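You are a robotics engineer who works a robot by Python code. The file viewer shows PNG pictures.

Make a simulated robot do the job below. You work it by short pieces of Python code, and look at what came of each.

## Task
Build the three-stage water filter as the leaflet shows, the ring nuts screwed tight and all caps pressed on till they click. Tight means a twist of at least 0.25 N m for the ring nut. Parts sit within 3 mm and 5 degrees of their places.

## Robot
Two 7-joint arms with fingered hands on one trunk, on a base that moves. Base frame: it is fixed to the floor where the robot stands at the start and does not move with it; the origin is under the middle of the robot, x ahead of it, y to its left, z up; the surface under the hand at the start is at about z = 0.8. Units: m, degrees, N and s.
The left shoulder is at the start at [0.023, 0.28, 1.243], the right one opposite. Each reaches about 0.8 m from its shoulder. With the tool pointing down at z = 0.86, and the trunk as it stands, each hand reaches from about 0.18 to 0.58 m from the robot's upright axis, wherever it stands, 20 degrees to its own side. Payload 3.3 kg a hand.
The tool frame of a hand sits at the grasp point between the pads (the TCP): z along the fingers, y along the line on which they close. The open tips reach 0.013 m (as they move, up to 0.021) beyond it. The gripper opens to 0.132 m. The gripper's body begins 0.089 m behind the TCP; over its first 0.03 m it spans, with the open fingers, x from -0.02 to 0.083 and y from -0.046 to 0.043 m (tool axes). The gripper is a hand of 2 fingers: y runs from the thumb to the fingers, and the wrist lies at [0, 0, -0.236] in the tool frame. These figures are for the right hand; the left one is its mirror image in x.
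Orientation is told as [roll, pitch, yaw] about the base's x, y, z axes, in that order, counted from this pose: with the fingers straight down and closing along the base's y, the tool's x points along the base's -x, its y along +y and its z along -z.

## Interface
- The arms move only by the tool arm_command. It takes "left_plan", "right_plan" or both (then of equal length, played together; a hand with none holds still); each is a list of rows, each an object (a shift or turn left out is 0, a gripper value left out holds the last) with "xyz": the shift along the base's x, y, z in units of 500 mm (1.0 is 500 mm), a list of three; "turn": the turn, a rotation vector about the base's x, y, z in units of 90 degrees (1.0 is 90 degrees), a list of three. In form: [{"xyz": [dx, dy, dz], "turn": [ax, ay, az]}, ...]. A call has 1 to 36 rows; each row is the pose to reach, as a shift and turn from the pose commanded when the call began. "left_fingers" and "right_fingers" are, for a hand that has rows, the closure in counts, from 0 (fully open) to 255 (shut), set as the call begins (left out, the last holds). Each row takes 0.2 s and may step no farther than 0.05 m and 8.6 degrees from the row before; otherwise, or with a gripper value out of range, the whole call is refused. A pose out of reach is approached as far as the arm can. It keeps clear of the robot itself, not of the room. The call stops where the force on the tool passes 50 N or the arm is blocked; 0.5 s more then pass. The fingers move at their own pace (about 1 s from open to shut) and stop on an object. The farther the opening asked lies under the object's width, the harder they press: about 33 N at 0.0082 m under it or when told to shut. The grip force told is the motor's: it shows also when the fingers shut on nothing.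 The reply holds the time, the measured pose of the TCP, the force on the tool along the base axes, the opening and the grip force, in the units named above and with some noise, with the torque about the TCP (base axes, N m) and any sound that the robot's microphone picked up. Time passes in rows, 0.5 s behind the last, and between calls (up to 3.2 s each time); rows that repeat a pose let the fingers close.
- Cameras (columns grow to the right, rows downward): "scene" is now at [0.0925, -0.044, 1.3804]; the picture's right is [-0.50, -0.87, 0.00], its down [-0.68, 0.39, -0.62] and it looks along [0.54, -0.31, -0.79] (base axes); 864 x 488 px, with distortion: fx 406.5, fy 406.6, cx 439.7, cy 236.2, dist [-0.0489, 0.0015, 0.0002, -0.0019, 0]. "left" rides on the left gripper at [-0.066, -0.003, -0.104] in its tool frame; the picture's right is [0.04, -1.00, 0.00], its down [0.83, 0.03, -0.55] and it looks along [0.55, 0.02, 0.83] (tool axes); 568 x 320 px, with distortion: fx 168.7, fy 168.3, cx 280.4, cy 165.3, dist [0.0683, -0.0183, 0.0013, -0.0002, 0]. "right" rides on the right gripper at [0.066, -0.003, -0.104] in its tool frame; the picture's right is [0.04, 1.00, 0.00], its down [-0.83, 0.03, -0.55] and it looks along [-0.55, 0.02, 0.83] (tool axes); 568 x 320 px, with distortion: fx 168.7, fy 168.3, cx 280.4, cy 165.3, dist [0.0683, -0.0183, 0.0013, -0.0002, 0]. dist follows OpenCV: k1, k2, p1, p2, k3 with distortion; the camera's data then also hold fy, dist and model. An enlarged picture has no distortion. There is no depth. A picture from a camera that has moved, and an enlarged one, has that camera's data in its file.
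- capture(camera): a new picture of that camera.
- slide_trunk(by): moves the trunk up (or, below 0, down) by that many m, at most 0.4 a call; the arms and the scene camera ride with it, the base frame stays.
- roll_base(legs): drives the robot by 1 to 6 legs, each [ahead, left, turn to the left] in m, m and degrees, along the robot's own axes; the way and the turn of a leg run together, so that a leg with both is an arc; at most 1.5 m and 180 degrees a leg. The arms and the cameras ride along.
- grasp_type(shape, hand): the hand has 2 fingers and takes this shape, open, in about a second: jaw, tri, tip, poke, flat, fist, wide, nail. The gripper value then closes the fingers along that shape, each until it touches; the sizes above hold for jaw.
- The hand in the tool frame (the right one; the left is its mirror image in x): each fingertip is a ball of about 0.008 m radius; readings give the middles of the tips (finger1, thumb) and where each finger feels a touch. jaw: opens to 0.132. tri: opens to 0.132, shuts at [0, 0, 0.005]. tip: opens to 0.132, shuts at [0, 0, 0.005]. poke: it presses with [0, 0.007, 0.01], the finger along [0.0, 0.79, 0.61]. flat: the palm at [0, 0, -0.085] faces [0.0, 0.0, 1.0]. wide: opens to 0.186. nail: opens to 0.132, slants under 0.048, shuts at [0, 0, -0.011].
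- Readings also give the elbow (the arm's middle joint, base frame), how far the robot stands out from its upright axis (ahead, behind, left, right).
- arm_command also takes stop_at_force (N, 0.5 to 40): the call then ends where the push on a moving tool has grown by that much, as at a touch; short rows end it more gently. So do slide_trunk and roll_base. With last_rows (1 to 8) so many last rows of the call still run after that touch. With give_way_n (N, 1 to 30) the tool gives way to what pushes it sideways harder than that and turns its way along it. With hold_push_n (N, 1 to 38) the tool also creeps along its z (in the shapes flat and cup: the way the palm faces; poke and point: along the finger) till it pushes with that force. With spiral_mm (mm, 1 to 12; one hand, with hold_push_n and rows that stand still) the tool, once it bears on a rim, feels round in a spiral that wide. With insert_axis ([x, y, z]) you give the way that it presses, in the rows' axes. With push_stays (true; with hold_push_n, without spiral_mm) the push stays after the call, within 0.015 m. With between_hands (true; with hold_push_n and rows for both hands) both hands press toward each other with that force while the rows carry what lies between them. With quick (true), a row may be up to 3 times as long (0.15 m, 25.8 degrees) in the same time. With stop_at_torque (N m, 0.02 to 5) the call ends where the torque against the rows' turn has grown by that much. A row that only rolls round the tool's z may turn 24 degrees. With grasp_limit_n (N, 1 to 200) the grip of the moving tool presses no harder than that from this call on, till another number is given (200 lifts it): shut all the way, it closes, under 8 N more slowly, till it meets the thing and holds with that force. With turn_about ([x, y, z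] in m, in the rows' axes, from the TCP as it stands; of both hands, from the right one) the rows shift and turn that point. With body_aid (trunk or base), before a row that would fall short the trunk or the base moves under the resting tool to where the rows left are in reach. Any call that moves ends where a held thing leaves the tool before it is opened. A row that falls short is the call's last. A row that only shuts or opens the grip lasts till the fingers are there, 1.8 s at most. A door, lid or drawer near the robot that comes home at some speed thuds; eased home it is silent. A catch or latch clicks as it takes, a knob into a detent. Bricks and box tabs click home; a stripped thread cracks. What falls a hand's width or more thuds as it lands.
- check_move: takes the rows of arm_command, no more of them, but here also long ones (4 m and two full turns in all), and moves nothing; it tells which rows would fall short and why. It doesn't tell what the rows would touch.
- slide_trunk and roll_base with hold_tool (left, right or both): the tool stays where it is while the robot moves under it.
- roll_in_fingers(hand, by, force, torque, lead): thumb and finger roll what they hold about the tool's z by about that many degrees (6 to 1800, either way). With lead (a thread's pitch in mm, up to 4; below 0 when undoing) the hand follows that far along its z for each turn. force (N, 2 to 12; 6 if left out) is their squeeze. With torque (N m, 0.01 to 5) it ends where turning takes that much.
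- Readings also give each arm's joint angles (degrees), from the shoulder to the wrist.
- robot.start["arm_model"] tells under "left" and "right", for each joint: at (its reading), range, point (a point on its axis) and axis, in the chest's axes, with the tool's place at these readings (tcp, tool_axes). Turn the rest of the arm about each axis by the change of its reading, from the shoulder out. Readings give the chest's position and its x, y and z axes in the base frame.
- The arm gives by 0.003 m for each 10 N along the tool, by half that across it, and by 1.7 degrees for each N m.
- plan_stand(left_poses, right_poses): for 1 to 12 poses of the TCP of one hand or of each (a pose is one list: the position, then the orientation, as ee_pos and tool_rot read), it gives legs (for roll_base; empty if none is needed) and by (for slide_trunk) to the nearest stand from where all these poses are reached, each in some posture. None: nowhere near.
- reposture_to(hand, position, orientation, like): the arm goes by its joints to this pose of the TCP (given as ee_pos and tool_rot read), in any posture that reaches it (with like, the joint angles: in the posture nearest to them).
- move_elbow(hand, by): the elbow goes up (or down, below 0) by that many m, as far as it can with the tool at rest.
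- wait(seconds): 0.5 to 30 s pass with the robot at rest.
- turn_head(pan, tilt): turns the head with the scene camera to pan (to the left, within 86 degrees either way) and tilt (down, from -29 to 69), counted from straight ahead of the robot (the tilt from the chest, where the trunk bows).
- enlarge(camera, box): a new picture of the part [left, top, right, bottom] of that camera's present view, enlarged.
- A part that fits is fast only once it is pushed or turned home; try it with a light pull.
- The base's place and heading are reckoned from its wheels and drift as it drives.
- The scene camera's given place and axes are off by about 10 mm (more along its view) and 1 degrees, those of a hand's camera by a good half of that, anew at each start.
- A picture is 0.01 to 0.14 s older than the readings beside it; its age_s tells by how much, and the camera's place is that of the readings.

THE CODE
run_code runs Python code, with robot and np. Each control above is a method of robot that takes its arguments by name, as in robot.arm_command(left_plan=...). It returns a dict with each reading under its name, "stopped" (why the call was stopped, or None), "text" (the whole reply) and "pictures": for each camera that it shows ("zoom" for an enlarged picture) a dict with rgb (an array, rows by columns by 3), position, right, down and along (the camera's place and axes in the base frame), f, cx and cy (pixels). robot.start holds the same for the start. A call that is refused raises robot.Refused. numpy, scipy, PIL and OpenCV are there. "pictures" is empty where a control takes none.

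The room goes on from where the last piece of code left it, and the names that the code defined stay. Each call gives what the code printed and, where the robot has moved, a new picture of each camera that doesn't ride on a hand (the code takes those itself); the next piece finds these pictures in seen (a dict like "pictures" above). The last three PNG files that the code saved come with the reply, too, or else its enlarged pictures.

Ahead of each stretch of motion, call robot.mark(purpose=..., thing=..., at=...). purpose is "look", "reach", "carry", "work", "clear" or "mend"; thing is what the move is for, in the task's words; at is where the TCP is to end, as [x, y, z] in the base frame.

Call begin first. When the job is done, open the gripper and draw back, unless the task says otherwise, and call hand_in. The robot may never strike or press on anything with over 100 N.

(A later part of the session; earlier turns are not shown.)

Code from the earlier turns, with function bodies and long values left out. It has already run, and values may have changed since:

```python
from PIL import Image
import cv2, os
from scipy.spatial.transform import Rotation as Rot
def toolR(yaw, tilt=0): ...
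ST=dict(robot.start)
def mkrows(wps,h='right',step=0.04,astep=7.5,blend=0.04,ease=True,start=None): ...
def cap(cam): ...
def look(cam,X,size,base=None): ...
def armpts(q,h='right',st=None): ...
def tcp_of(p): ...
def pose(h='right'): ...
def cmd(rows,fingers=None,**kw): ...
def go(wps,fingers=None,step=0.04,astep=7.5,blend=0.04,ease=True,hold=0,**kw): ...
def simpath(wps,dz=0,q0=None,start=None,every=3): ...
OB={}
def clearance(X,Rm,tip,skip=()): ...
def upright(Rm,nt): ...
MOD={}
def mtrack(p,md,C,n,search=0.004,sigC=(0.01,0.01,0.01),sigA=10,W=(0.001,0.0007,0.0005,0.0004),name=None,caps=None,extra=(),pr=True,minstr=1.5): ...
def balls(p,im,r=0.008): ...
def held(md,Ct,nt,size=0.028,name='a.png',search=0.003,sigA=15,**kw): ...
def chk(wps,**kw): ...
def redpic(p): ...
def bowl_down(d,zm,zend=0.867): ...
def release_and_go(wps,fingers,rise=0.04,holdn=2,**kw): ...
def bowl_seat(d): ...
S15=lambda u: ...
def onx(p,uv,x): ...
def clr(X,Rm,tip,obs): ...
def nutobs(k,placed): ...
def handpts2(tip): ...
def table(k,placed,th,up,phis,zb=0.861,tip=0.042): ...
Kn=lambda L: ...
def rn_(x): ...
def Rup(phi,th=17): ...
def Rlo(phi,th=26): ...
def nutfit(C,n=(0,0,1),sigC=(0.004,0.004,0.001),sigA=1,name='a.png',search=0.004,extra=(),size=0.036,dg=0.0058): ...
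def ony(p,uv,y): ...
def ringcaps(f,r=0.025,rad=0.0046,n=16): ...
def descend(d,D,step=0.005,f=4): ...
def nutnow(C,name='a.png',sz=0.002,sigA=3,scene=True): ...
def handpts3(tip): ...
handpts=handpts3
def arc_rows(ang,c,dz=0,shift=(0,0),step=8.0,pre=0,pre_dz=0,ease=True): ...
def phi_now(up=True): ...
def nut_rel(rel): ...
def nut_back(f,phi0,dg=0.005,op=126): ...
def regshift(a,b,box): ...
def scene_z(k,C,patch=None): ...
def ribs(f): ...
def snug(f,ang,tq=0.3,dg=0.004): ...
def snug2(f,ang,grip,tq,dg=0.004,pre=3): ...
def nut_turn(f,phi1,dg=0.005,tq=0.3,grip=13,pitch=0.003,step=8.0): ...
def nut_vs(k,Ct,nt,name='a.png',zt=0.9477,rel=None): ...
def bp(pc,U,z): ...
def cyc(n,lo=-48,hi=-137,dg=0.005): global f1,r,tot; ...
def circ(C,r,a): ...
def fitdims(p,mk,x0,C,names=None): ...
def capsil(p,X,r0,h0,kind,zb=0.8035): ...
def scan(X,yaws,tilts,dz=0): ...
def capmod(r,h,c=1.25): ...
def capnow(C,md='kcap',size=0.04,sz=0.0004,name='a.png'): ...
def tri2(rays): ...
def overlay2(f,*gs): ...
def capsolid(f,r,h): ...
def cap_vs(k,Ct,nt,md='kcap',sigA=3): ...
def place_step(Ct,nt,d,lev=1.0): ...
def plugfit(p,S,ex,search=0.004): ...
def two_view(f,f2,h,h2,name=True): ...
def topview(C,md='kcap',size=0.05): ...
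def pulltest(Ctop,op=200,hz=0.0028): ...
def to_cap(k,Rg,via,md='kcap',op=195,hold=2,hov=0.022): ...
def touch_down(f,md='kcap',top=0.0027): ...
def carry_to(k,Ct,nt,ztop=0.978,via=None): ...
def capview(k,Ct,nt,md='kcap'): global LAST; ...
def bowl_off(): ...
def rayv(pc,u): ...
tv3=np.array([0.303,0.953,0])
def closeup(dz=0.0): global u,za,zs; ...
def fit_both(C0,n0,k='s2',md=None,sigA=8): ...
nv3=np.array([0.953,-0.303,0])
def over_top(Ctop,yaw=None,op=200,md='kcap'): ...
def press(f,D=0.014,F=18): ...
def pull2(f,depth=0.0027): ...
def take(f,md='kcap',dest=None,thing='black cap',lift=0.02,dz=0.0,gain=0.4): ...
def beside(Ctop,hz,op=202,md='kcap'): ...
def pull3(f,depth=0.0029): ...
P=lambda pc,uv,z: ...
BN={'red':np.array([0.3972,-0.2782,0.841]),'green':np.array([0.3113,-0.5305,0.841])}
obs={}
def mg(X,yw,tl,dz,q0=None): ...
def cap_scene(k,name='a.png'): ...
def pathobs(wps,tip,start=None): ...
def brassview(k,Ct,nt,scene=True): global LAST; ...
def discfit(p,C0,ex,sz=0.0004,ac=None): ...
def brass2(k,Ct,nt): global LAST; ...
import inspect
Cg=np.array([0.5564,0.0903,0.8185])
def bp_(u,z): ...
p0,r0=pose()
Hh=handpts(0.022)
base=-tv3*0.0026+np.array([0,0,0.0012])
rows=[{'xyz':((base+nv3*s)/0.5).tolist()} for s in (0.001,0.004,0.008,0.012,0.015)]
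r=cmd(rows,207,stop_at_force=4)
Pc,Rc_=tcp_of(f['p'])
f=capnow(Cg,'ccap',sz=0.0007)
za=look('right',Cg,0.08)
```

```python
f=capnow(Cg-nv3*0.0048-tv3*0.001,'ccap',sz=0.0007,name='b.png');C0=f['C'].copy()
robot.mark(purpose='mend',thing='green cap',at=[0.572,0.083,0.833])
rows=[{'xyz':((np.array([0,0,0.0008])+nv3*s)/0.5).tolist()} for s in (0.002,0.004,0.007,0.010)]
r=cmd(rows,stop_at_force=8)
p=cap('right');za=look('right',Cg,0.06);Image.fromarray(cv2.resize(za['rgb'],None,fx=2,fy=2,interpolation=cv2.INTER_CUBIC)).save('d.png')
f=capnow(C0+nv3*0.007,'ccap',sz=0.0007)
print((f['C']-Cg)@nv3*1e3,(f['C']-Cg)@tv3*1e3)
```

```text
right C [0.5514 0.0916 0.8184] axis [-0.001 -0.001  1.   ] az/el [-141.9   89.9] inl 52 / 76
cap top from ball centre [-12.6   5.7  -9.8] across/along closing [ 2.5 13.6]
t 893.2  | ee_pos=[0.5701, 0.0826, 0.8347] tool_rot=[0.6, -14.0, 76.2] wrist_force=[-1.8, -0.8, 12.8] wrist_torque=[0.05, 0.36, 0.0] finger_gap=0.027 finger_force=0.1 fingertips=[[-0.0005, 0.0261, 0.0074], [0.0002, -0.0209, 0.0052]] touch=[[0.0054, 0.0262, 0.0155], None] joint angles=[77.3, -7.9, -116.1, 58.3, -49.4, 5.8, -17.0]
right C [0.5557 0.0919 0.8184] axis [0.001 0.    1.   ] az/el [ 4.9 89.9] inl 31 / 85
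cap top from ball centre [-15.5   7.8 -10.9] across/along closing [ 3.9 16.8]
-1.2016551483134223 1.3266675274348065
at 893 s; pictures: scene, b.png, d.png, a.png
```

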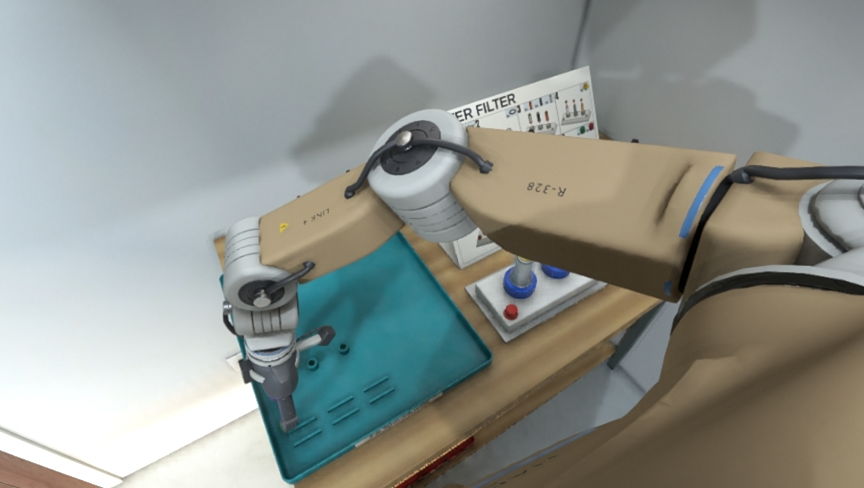

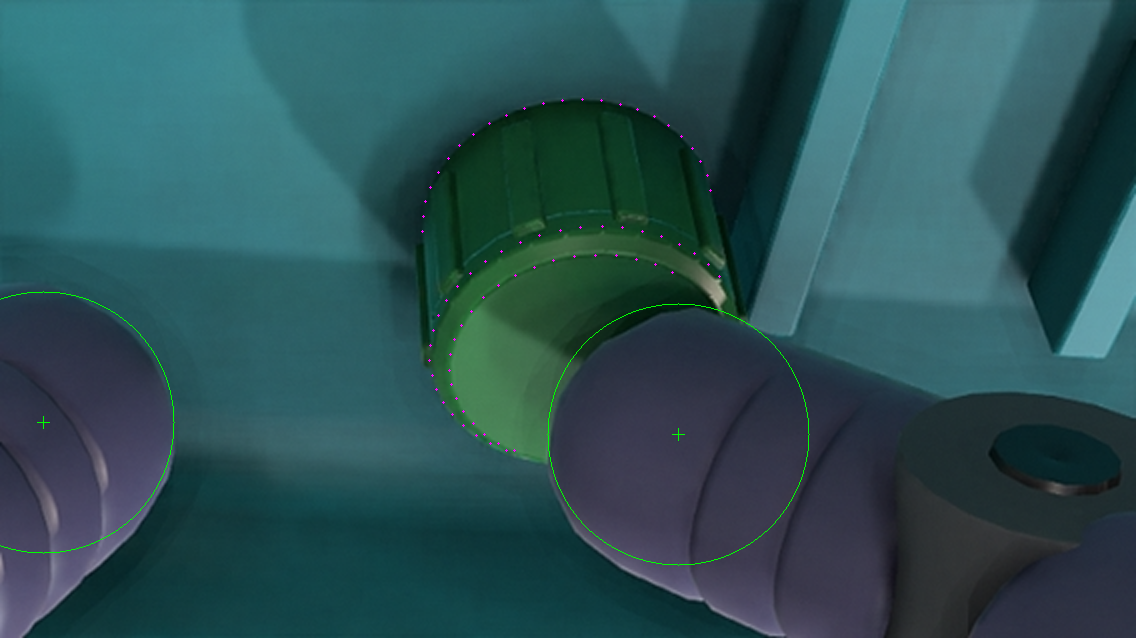

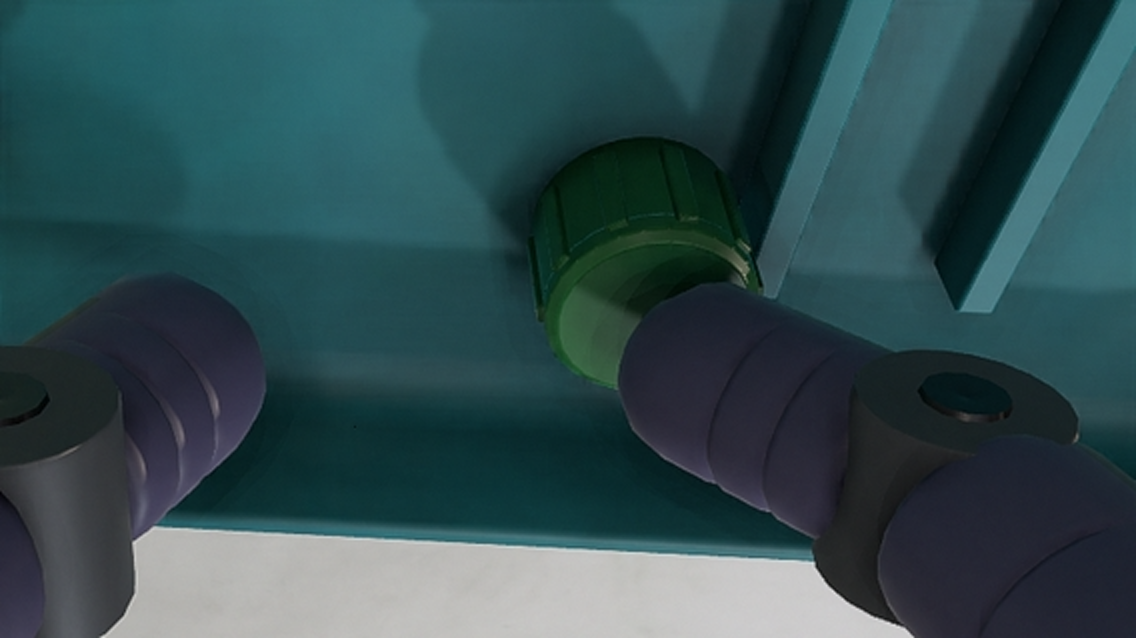

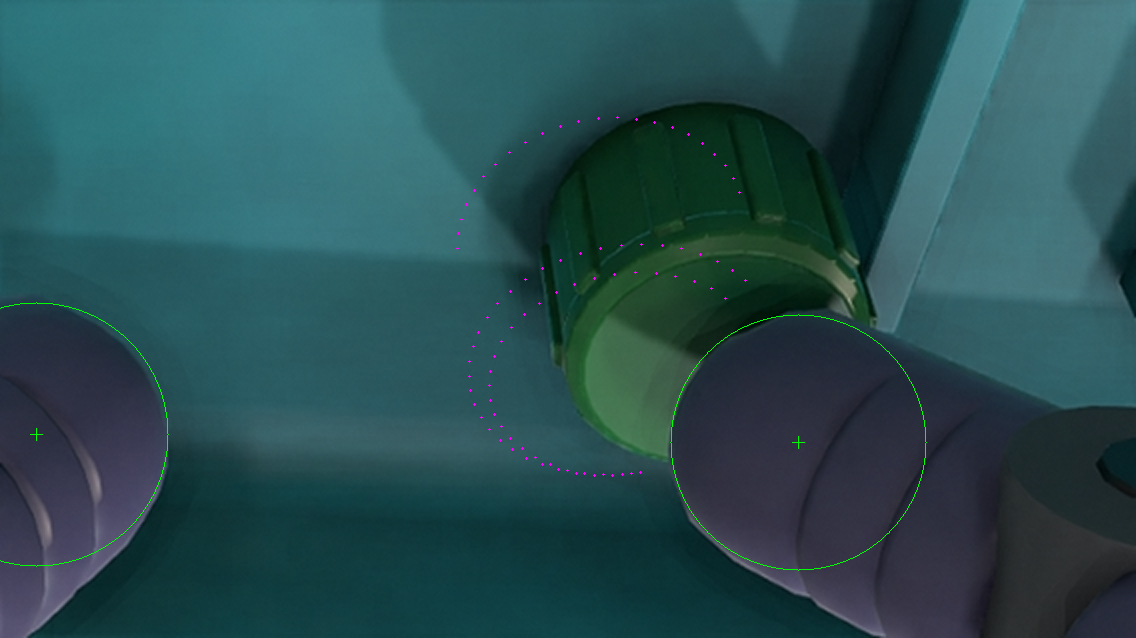

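```python
rows=[{'xyz':((nv3*s)/0.5).tolist()} for s in (0.0,0.0,0.001,0.002,0.003,0.004)]
r=cmd(rows,hold_push_n=2)
za=look('right',Cg,0.06);Image.fromarray(cv2.resize(za['rgb'],None,fx=2,fy=2,interpolation=cv2.INTER_CUBIC)).save('d.png')
def capsearch(C,dn=np.arange(-0.008,0.0181,0.003),dt=(0,)):
    za=look('right',np.array(C)+nv3*0.004,0.05);best=None
    import io,contextlib
    for a in dn:
        for b in dt:
            buf=io.StringIO()
            with contextlib.redirect_stdout(buf): g=mtrack(za,MOD['ccap'],np.array(C)+nv3*a+tv3*b,[0,0,1],search=0.003,sigC=(0.003,0.003,0.0005),sigA=0.3,minstr=1.0)
            s=buf.getvalue().split('inl')[-1].split('/');sc=int(s[0])
            if best is None or sc>best[0]: best=(sc,g)
    g=best[1];Image.fromarray(balls(za,g['im'])).save('a.png');print('inl',best[0],'C',g['C'].round(4),'n,t from first place',round((g['C']-Cg)@nv3*1e3,1),round((g['C']-Cg)@tv3*1e3,1));return g
g=capsearch(Cg)
```

```text
t 894.9  | ee_pos=[0.5755, 0.0811, 0.8343] tool_rot=[0.1, -13.7, 76.1] wrist_force=[-0.6, 0.3, 0.3] wrist_torque=[-0.01, 0.01, 0.01] finger_gap=0.0243 finger_force=0.0 fingertips=[[0.0002, 0.0199, 0.0046], [0.0002, -0.0209, 0.0052]] touch=[[0.0051, 0.0195, 0.0133], None] joint angles=[77.3, -7.9, -116.2, 57.8, -49.3, 5.6, -17.3]
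inl 51 C [0.5601 0.0876 0.8185] n,t from first place 4.3 -1.5
at 895 s; pictures: scene, d.png, a.png
```

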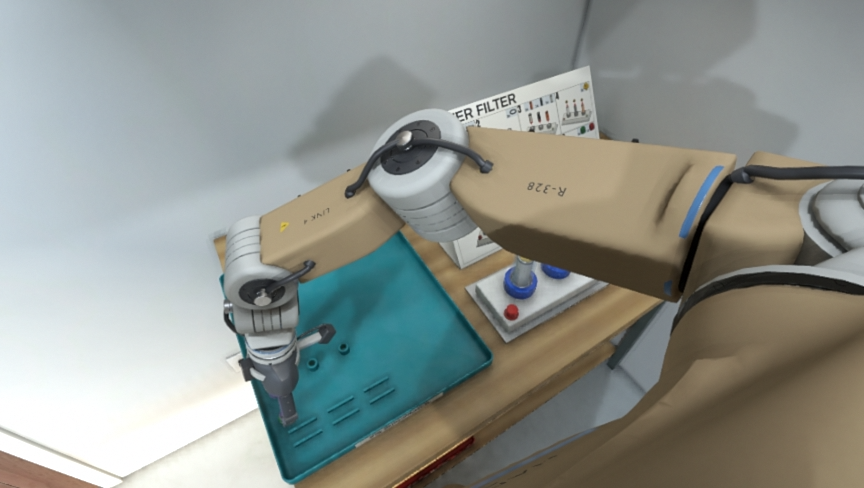

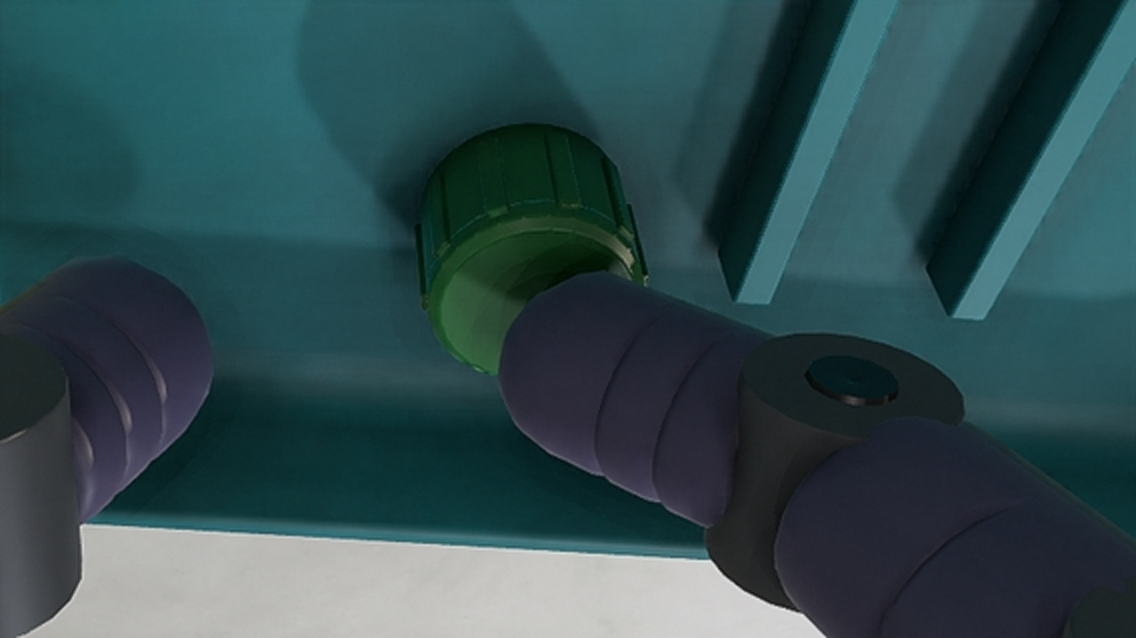

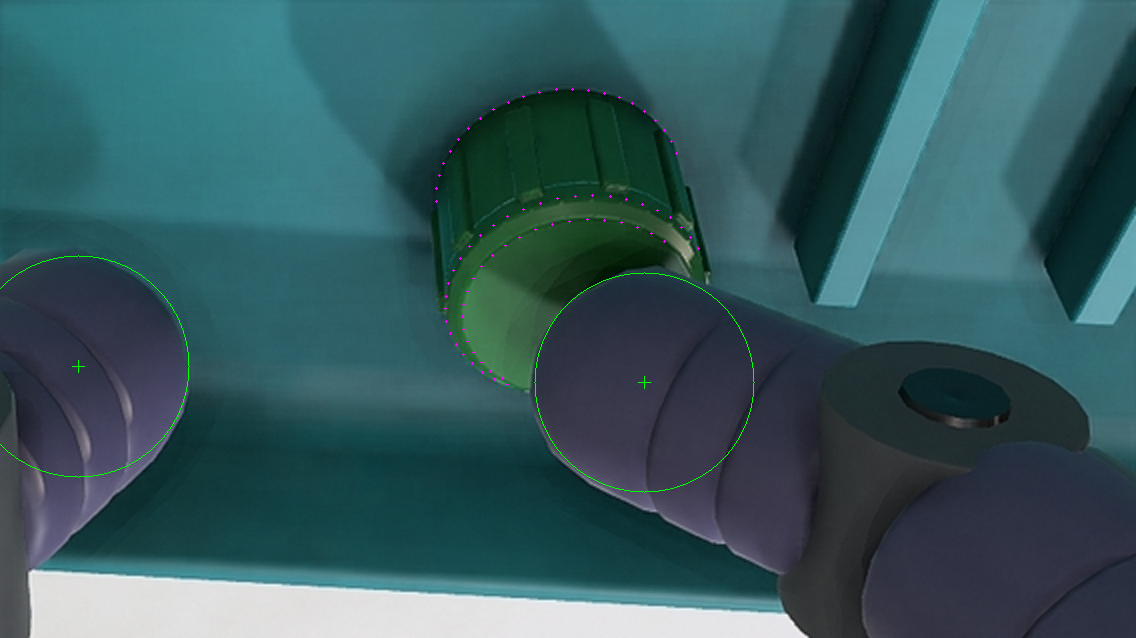

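```python
rows=[{'xyz':((nv3*s)/0.5).tolist()} for s in (0.001,0.003,0.006,0.009,0.011)]
r=cmd(rows,hold_push_n=1.5)
g=capsearch(Cg+nv3*0.007-tv3*0.0015)
Pc,Rc_=tcp_of(g['p'])
for t in ST['right_fingertips']:
    X=Pc+Rc_@np.array(t)-Cg;print('ball',round(X@nv3*1e3,1),round(X@tv3*1e3,1),round(X[2]*1e3,1))
```

```text
t 896.6  | ee_pos=[0.5863, 0.0759, 0.8337] tool_rot=[0.2, -13.7, 76.1] wrist_force=[-1.2, -0.6, 5.2] wrist_torque=[0.04, 0.13, 0.0] finger_gap=0.0243 finger_force=0.1 fingertips=[[0.0, 0.0209, 0.0058], [0.0002, -0.0209, 0.0052]] touch=[[0.0049, 0.0206, 0.0143], None] joint angles=[77.2, -9.1, -117.0, 53.4, -49.2, 8.5, -19.2]
inl 53 C [0.5686 0.0843 0.8182] n,t from first place 13.5 -2.0
ball 10.4 -4.2 9.4
ball 52.2 -1.6 9.8
at 897 s; pictures: scene, a.png
```

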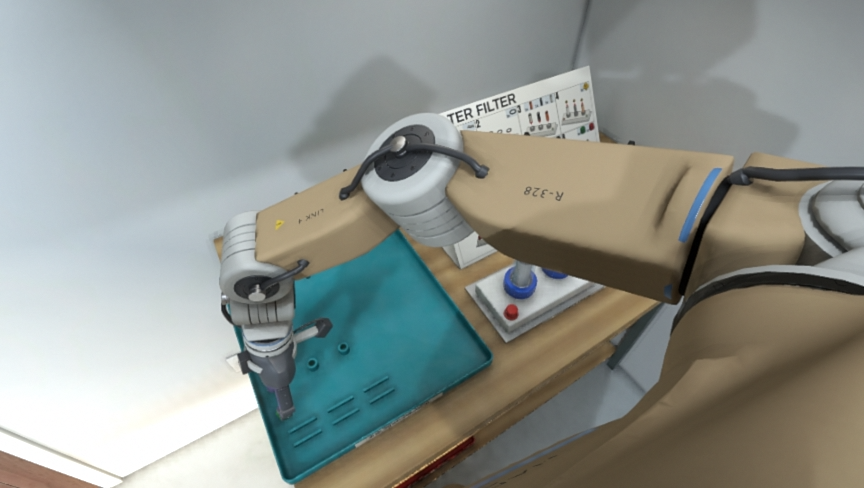

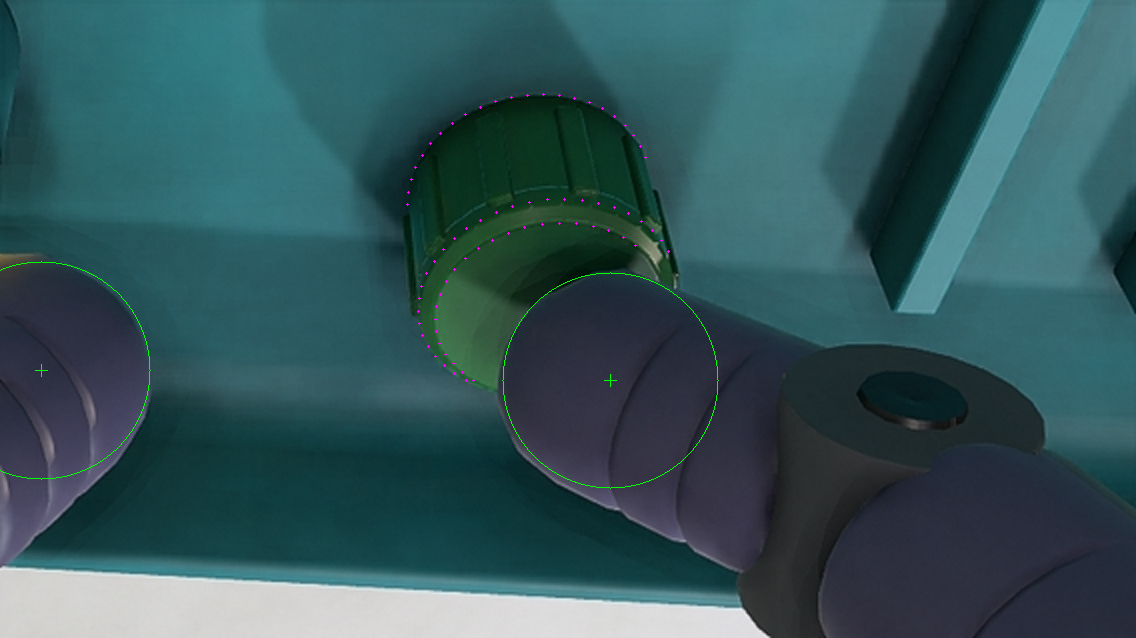

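```python
robot.mark(purpose='reach',thing='green cap',at=[0.569,0.084,0.818])
p0,r0=pose()
d=-nv3*0.0165+tv3*0.001
r=go([(p0+[0,0,0.008],None),(p0+d+[0,0,0.008],None),(p0+d+[0,0,0.003],None)],step=0.006,blend=0.002)
f=capnow(g['C']+nv3*0.0005,'ccap');print((f['C']-Cg)@nv3*1e3,(f['C']-Cg)@tv3*1e3)
```

```text
t 899.2  | ee_pos=[0.5701, 0.0819, 0.8359] tool_rot=[0.0, -13.7, 76.1] wrist_force=[-0.1, -1.1, 0.5] wrist_torque=[0.02, 0.01, 0.02] finger_gap=0.0244 finger_force=0.1 fingertips=[[0.0003, 0.0213, 0.0041], [0.0002, -0.0209, 0.0052]] joint angles=[77.5, -6.9, -115.3, 60.8, -49.8, 3.7, -16.2]
right C [0.5698 0.0837 0.8181] axis [-0.001 -0.001  1.   ] az/el [-145.7   89.9] inl 88 / 116
cap top from ball centre [ -0.3   1.3 -12.2] across/along closing [1.2 0.6]
14.752480646509365 -2.231302964677179
at 899 s; pictures: scene, a.png
```

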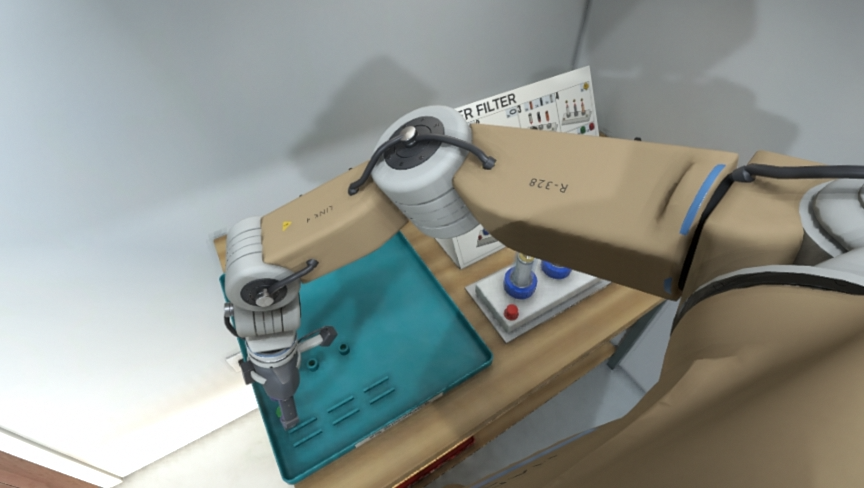

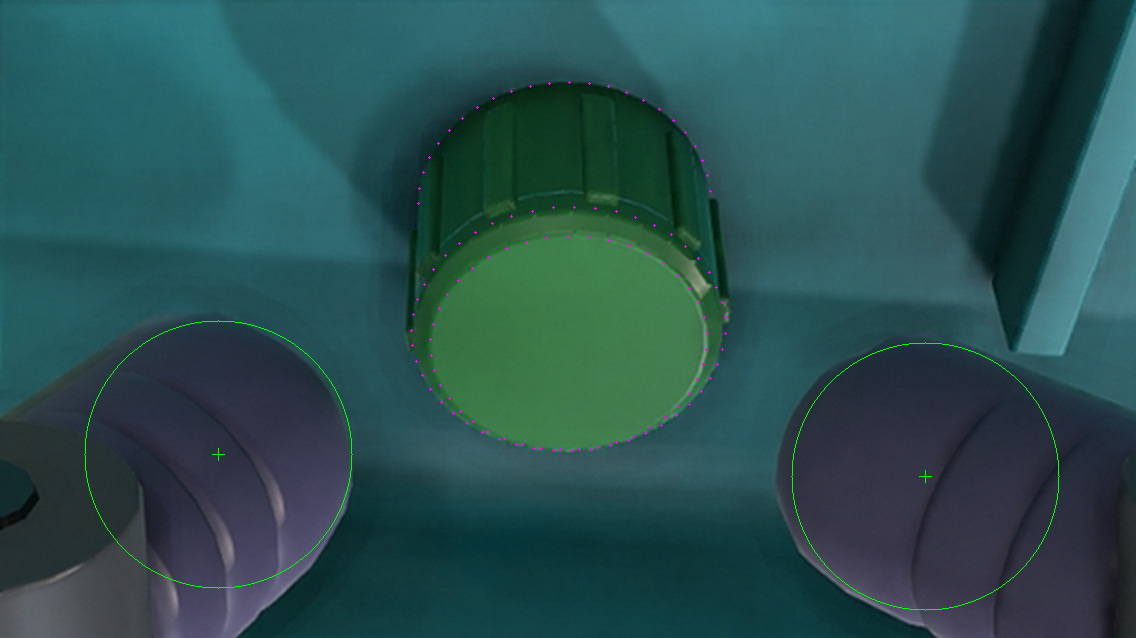

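```python
yv=pose()[1][:,1];f['rel']=f['rel']-yv*0.0015
f=touch_down(f,'ccap',top=0.0045)
```

```text
t 901.0 STOP:stopped in row 5 (right hand): the force on the tool changed by as much as was asked; the commanded pose now l | ee_pos=[0.5709, 0.0823, 0.8196] tool_rot=[0.1, -13.7, 76.1] wrist_force=[-0.1, 0.5, 1.4] wrist_torque=[0.01, 0.04, 0.02] finger_gap=0.0251 finger_force=0.1 fingertips=[[0.0003, 0.0213, 0.0041], [0.0002, -0.0209, 0.0052]] touch=[[0.0053, 0.0198, 0.0147], [0.0048, -0.0233, 0.0141]] joint angles=[75.1, -8.7, -116.9, 55.9, -48.2, 4.9, -18.3]
right C [0.5691 0.0846 0.8186] axis [-0.    -0.001  1.   ] az/el [-109.8   89.9] inl 82 / 111
cap top from ball centre [-1.8  0.6  4.8] across/along closing [0.1 1.9]
at 901 s; pictures: scene, a.png
```

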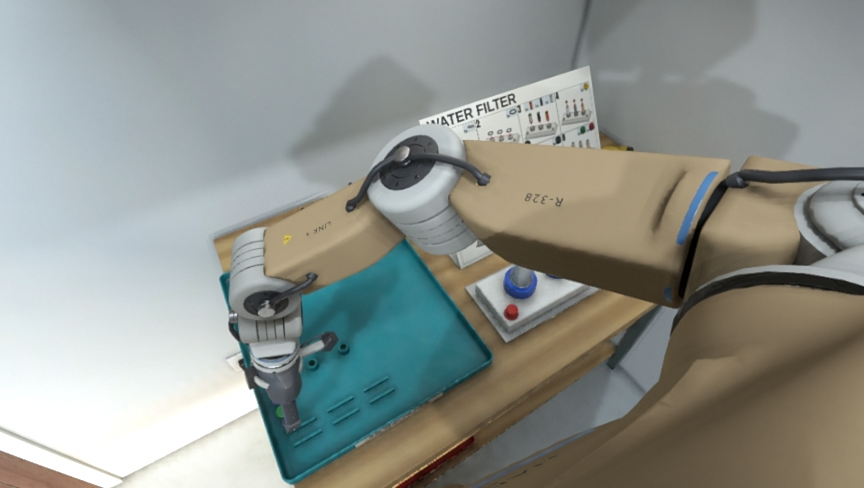

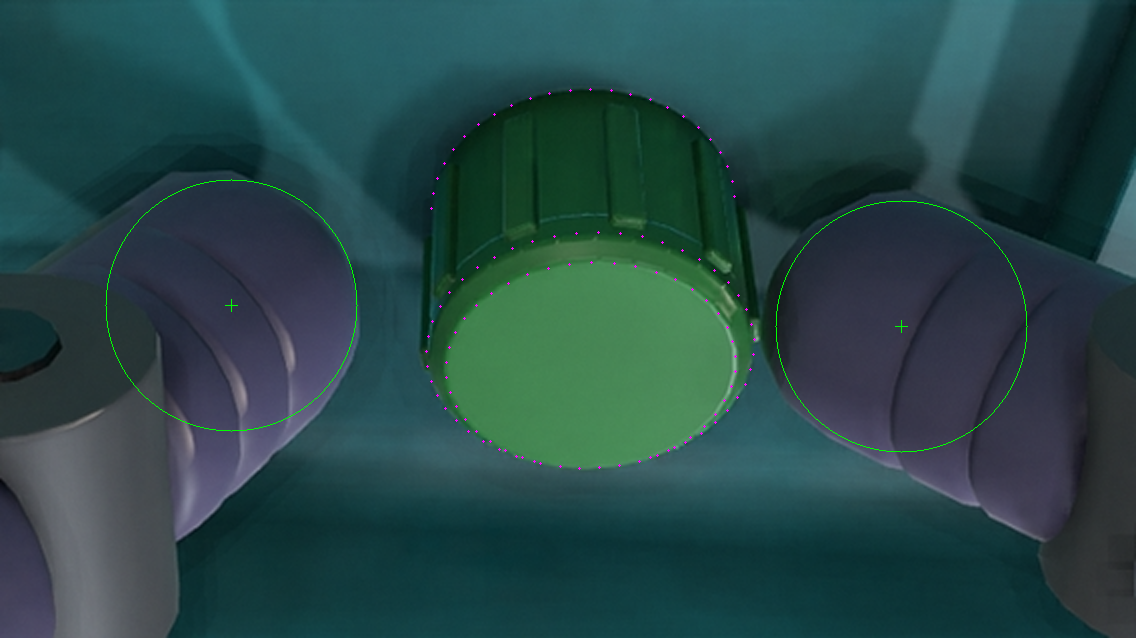

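```python
g,fh=take(f,'ccap',dest=[0.311,-0.530,0.874],thing='green cap',lift=0.022,gain=0.3)
OB.pop('green',None)
print(type(fh), {k:(np.round(v,4) if k in('C','n','Ct','nt') else '') for k,v in fh.items()} if isinstance(fh,dict) else fh)
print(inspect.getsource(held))
```

```text
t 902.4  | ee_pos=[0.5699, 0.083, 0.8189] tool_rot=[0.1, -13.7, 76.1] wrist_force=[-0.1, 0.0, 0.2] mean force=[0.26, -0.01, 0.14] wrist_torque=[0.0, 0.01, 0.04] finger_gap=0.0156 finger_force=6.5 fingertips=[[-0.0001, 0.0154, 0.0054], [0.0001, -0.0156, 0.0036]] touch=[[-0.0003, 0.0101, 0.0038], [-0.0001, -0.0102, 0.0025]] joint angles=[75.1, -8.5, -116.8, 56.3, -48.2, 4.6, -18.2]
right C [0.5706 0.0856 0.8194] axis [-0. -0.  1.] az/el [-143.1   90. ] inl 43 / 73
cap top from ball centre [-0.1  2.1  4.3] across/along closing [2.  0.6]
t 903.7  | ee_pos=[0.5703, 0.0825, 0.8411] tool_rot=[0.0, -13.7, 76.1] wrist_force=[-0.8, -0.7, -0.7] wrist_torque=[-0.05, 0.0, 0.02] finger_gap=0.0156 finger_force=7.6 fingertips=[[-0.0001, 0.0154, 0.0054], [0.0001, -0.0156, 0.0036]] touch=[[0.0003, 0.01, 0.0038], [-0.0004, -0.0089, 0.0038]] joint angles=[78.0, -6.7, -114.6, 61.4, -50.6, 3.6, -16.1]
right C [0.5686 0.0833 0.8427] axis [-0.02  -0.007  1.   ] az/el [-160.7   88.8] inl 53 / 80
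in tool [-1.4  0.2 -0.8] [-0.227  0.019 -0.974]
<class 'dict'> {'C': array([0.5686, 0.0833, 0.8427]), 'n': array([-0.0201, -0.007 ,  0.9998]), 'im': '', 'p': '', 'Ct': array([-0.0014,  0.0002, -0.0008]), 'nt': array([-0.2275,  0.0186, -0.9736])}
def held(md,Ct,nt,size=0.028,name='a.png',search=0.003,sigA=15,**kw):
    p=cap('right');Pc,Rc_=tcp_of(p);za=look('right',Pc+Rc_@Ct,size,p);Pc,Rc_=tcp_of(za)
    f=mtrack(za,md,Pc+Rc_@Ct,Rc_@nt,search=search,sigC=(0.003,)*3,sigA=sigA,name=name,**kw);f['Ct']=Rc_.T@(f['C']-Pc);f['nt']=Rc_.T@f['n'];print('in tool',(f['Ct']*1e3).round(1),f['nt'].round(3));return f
at 904 s; pictures: scene, b.png, a.png
```

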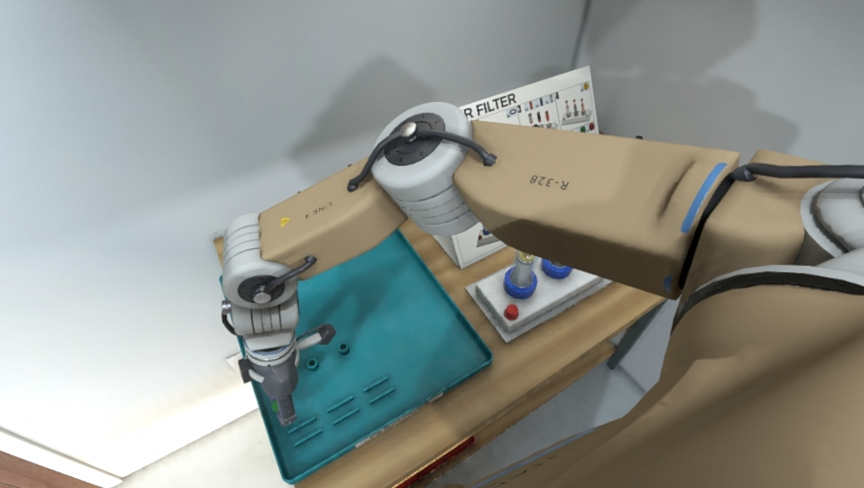

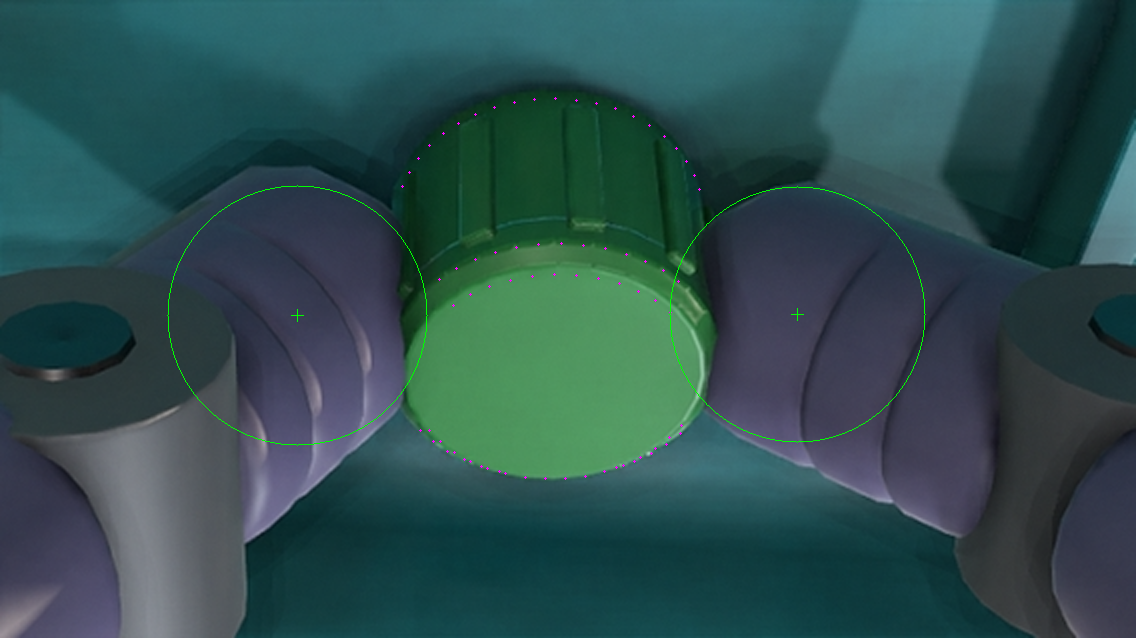

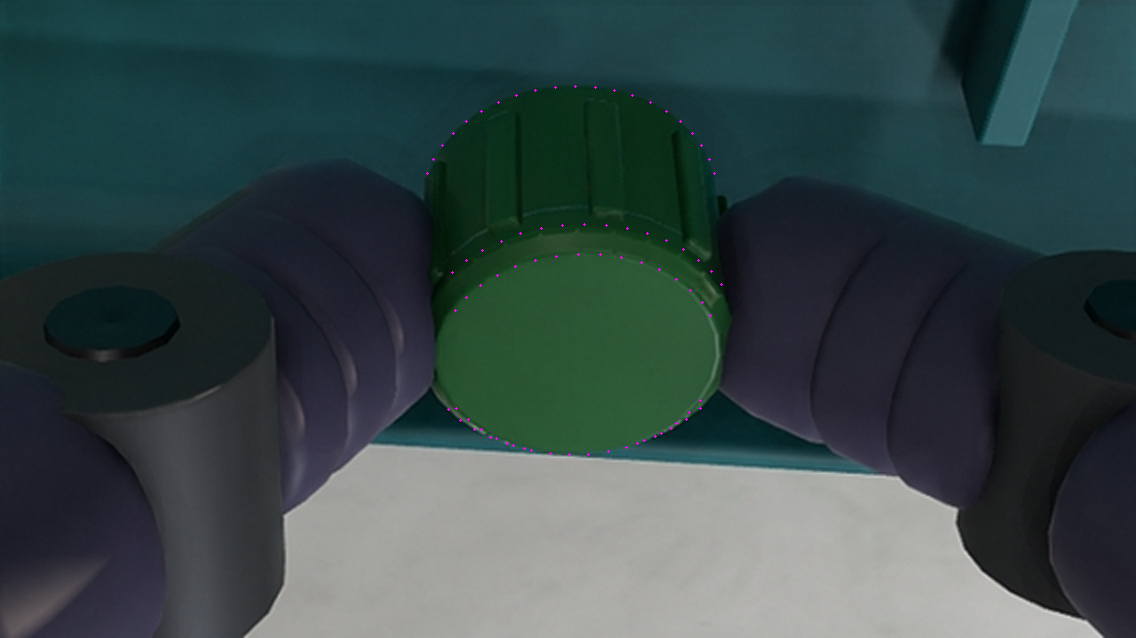

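```python
Ct,nt=fh['Ct'],fh['nt'];p0,r0=pose();print(BN)
def Rfor(yaw): return upright(Rot.from_euler('z',yaw-76.1,degrees=True).as_matrix()@r0,nt)
for yaw in (-10,10,20,30,40,50,60):
    Rp=Rfor(yaw);Xh=np.r_[BN['green'][:2],0.874]-Rp@Ct;Xl=Xh-[0,0,0.017]
    wps=[(np.array([0.50,0.0,0.90]),Rfor((76*3+yaw)/4)),(np.array([0.31,-0.28,0.92]),Rfor((76+yaw*3)/4)),(Xh+[-0.035,0.05,0.025],Rp),(Xh,Rp)]
    print(yaw,'final',min((v[0],k) for k,v in clr(Xl,Rp,0.016,obs).items()),'open',min((v[0],k) for k,v in clr(Xl,Rp,0.024,obs).items()),'top',min((v[0],k) for k,v in clr(Xl+[0,0,0.008],toolR(yaw,0),0.009,obs).items()),'path',pathobs(wps,0.016),chk(wps)[:90])
```

```text
{'red': array([ 0.3971, -0.2762,  0.8407]), 'green': array([ 0.3113, -0.5305,  0.841 ])}
-10 final (6, 's3f') open (6, 's3f') top (7, 's3f') path (10, 's3f') every row is in reach
10 final (17, 's3f') open (16, 's3f') top (15, 's3f') path (17, 's3f') every row is in reach
20 final (20, 's3f') open (21, 's3f') top (16, 's3c') path (20, 's3f') every row is in reach
30 final (22, 's3f') open (25, 's3f') top (15, 's3c') path (22, 's3f') every row is in reach
40 final (20, 's3f') open (22, 's3f') top (15, 's3c') path (20, 's3f') every row is in reach
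50 final (18, 's3f') open (18, 's3f') top (16, 's3c') path (17, 's3b') every row is in reach
60 final (14, 's3f') open (13, 's3f') top (13, 's3f') path (12, 's3b') every row is in reach
at 904 s; pictures: scene
```

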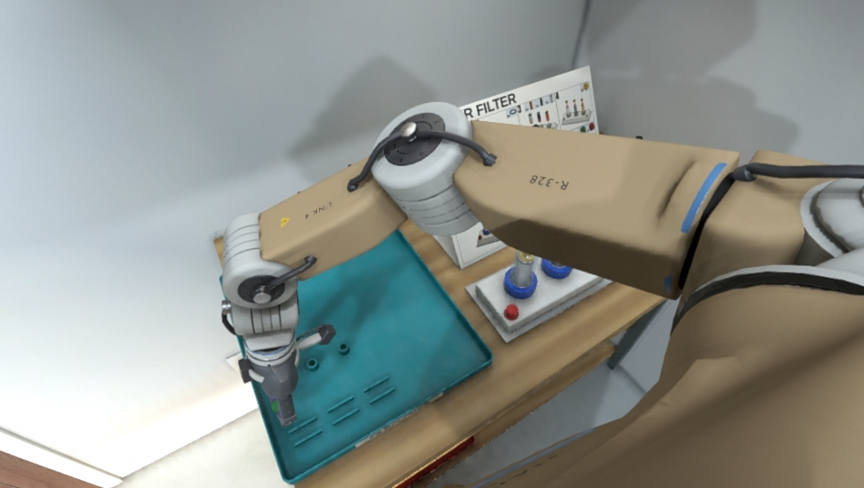

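```python
yaw=35;Rp=Rfor(yaw);Xh=np.r_[BN['green'][:2],0.874]-Rp@Ct
wps=[(np.array([0.52,0.03,0.89]),Rfor(72)),(np.array([0.33,-0.25,0.92]),Rfor(55)),(Xh+[-0.03,0.03,0.025],Rp),(Xh,Rp)]
print(pathobs(wps,0.016),chk(wps),len(mkrows(wps)))
q=simpath(wps,every=2)
print(armpts(q).round(3)[::max(1,len(armpts(q))//10)])
```

```text
(15, 's3b') every row is in reach 20
0 [0.559 0.071 0.852] [  77   -2 -109   67  -55   -1  -17] 0.0 m 21 shelf 0.268
2 [0.514 0.02  0.888] [  86   11 -112   94  -54   -5   -2] 0.0 m 30 shelf 0.229
4 [ 0.471 -0.043  0.898] [  87   26 -113  111  -54  -11    2] 0.0 m 30 shelf 0.231
6 [ 0.427 -0.107  0.905] [  87   42 -113  124  -56  -16    0] 0.0 m 20 shelf 0.257
8 [ 0.383 -0.171  0.912] [  85   61 -111  131  -58  -17   -8] 0.0 m 13 shelf 0.302
10 [ 0.341 -0.236  0.918] [  78   81 -104  133  -60  -13  -21] 0.0 m 11 shelf 0.321
12 [ 0.318 -0.309  0.915] [ 60  93 -87 124 -56  -5 -34] 0.0 m 20 shelf 0.334
14 [ 0.303 -0.385  0.908] [ 42  98 -74 110 -49   5 -43] 0.0 m 34 shelf 0.34
16 [ 0.288 -0.462  0.901] [ 28  98 -65  93 -44  16 -49] 0.0 m 40 shelf 0.343
18 [ 0.303 -0.524  0.879] [ 40  85 -70  64 -57  21 -64] 0.0 m 27 shelf 0.329
19 [ 0.31  -0.531  0.873] [ 55  82 -87  59 -55  24 -65] 0.0 m 29 shelf 0.327
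[[ 0.161 -0.066  1.301]
 [ 0.148 -0.131  1.302]
 [ 0.141 -0.217  1.295]
 [ 0.15  -0.421  1.264]
 [ 0.272 -0.55   1.172]
 [ 0.269 -0.566  1.103]
 [ 0.279 -0.558  1.049]
 [ 0.311 -0.531  0.873]]
at 904 s; pictures: scene
```

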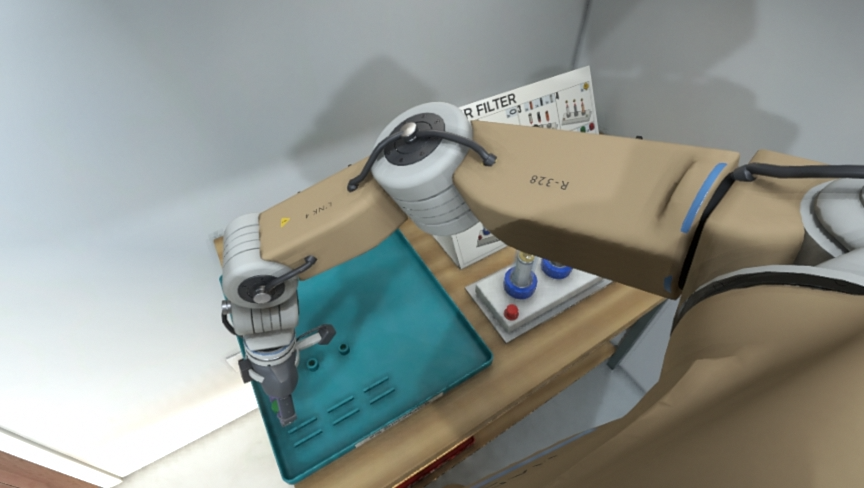

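```python
wps=[(np.array([0.52,0.03,0.89]),Rfor(70)),(np.array([0.335,-0.235,0.92]),Rfor(50)),(Xh+[-0.052,0.018,0.028],Rp),(Xh,Rp)]
pc_=pathobs(wps,0.016);print(pc_,chk(wps,step=0.035))
assert pc_[0]>=20
robot.mark(purpose='carry',thing='green cap',at=Xh.round(3).tolist())
r=go(wps,step=0.035,blend=0.03)
D,Ct,nt=brass2('green',Ct,nt);print(nt)
```

```text
(22, 's3f') every row is in reach
t 909.3  | ee_pos=[0.309, -0.53, 0.8736] tool_rot=[0.9, -13.5, 34.8] wrist_force=[0.9, 0.2, 0.5] wrist_torque=[0.02, 0.01, 0.02] finger_gap=0.0155 finger_force=6.9 fingertips=[[-0.0001, 0.0154, 0.0054], [0.0001, -0.0156, 0.0036]] touch=[[0.0003, 0.0106, 0.0038], [-0.0003, -0.0091, 0.0026]] joint angles=[79.9, 84.3, -117.3, 64.9, -48.0, 26.1, -58.2]
right C [ 0.3096 -0.5296  0.8737] axis [-0.01   0.011  1.   ] az/el [134.6  89.1] inl 63 / 81
right disc [ 0.3098 -0.5315  0.8407] 0.3
disc from cap top [  0.2  -1.9 -33. ] across/along -0.9 -1.7 cap in tool [-1.5  0.2 -1.2]
[-0.2287  0.0316 -0.973 ]
at 909 s; pictures: scene, a.png
```

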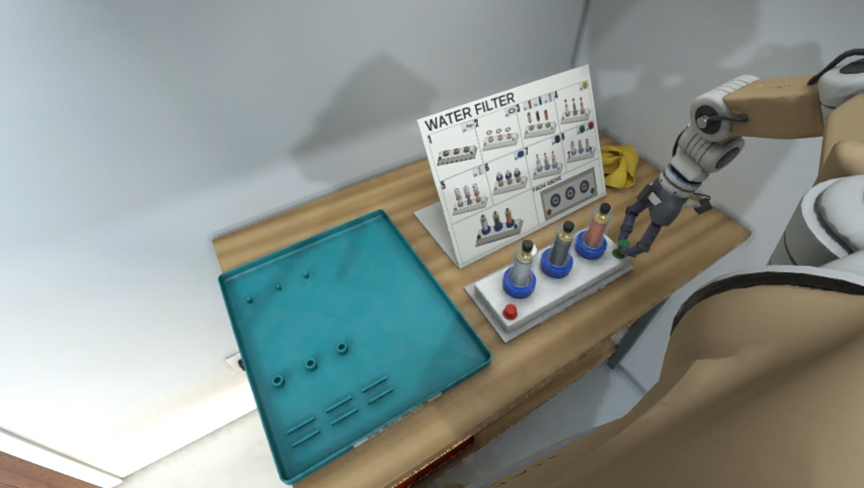

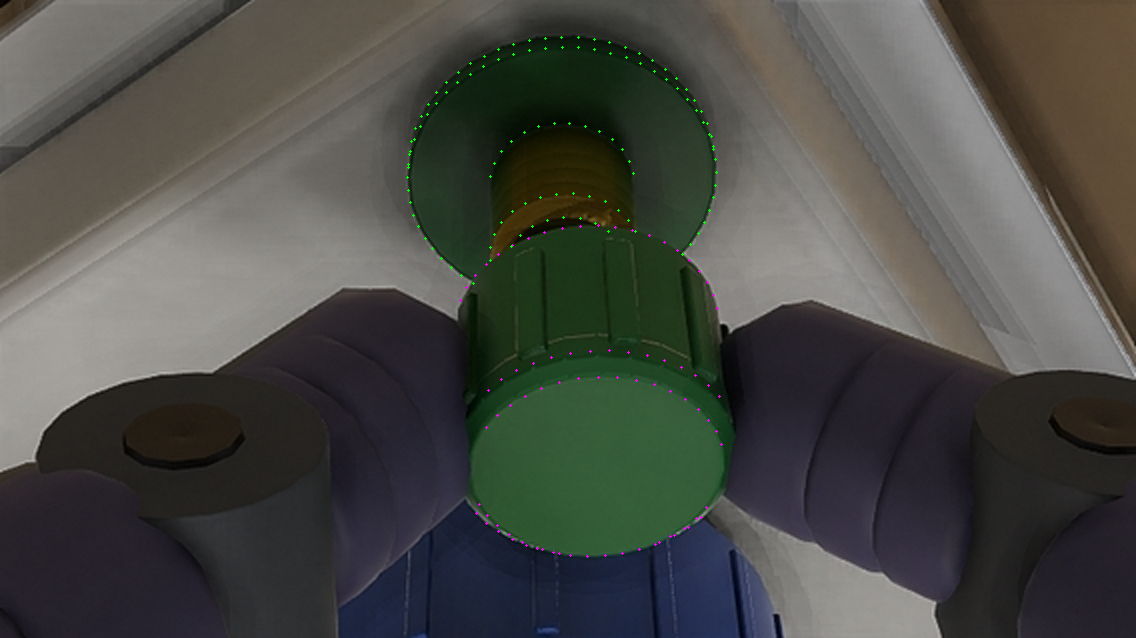

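```python
r=place_step(Ct,nt,np.r_[D[:2]*0.75,-0.004],lev=0.5)
D,Ct,nt=brass2('green',Ct,nt)
```

```text
t 909.9  | ee_pos=[0.3097, -0.5313, 0.8687] tool_rot=[1.7, -13.5, 34.6] wrist_force=[-0.3, -0.3, -0.4] wrist_torque=[0.0, -0.01, 0.01] finger_gap=0.0155 finger_force=7.1 fingertips=[[-0.0001, 0.0154, 0.0054], [0.0001, -0.0156, 0.0036]] touch=[[0.0004, 0.0097, 0.0037], [-0.0003, -0.0095, 0.004]] joint angles=[78.7, 82.8, -117.8, 62.6, -47.3, 28.0, -58.2]
right C [ 0.3097 -0.5317  0.87  ] axis [-0.001 -0.003  1.   ] az/el [-109.5   89.8] inl 63 / 82
right disc [ 0.3101 -0.5318  0.8409] 0.29
disc from cap top [  0.4  -0.  -29.1] across/along 0.3 -0.3 cap in tool [-1.4  0.1 -1.3]
at 910 s; pictures: scene, a.png
```

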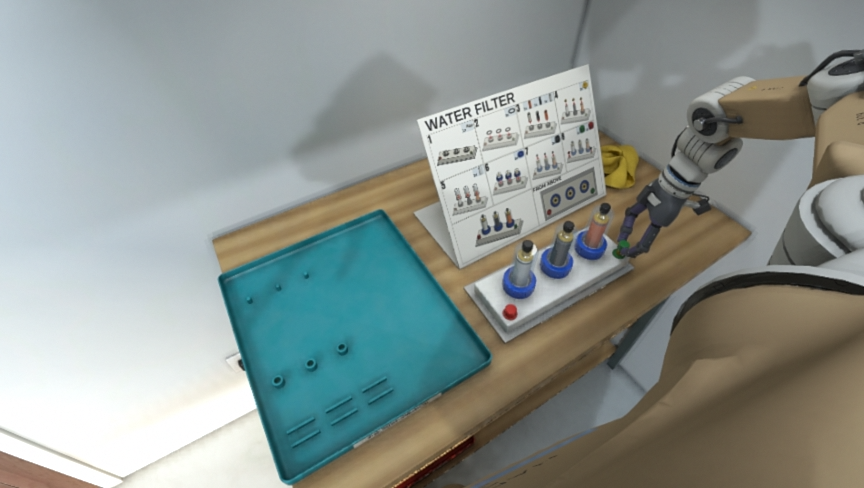

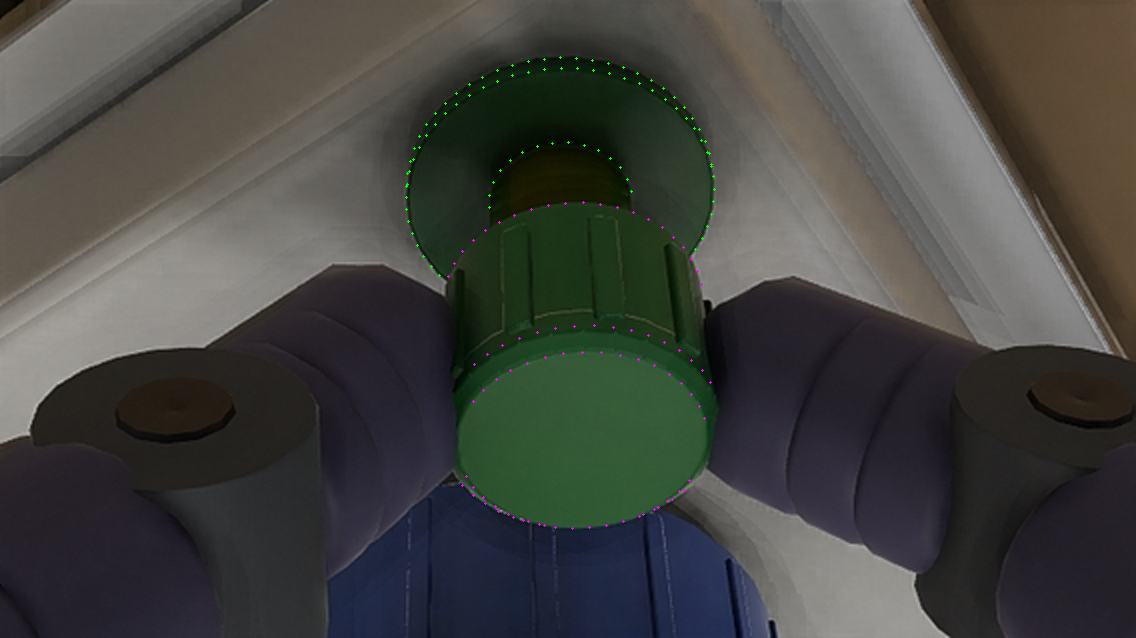

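```python
r=descend(D*0.5,0.0118,step=0.003,f=3.5)
D,Ct,nt=brass2('green',Ct,nt)
```

```text
t 911.1  | ee_pos=[0.3109, -0.5324, 0.8586] tool_rot=[1.6, -13.5, 34.6] wrist_force=[0.8, -0.6, -0.6] wrist_torque=[-0.02, 0.0, 0.0] finger_gap=0.0157 finger_force=7.3 fingertips=[[-0.0001, 0.0154, 0.0054], [0.0001, -0.0156, 0.0036]] touch=[[0.0001, 0.0098, 0.0037], [0.0005, -0.0097, 0.0028]] joint angles=[75.7, 81.1, -118.3, 61.0, -43.6, 29.4, -56.5]
right C [ 0.3113 -0.5312  0.8603] axis [-0.017 -0.021  1.   ] az/el [-128.6   88.4] inl 58 / 84
right disc [ 0.3111 -0.5307  0.841 ] 0.29
disc from cap top [ -0.2   0.5 -19.4] across/along 0.1 0.5 cap in tool [-1.6  0.2 -1.5]
at 911 s; pictures: scene, a.png
```

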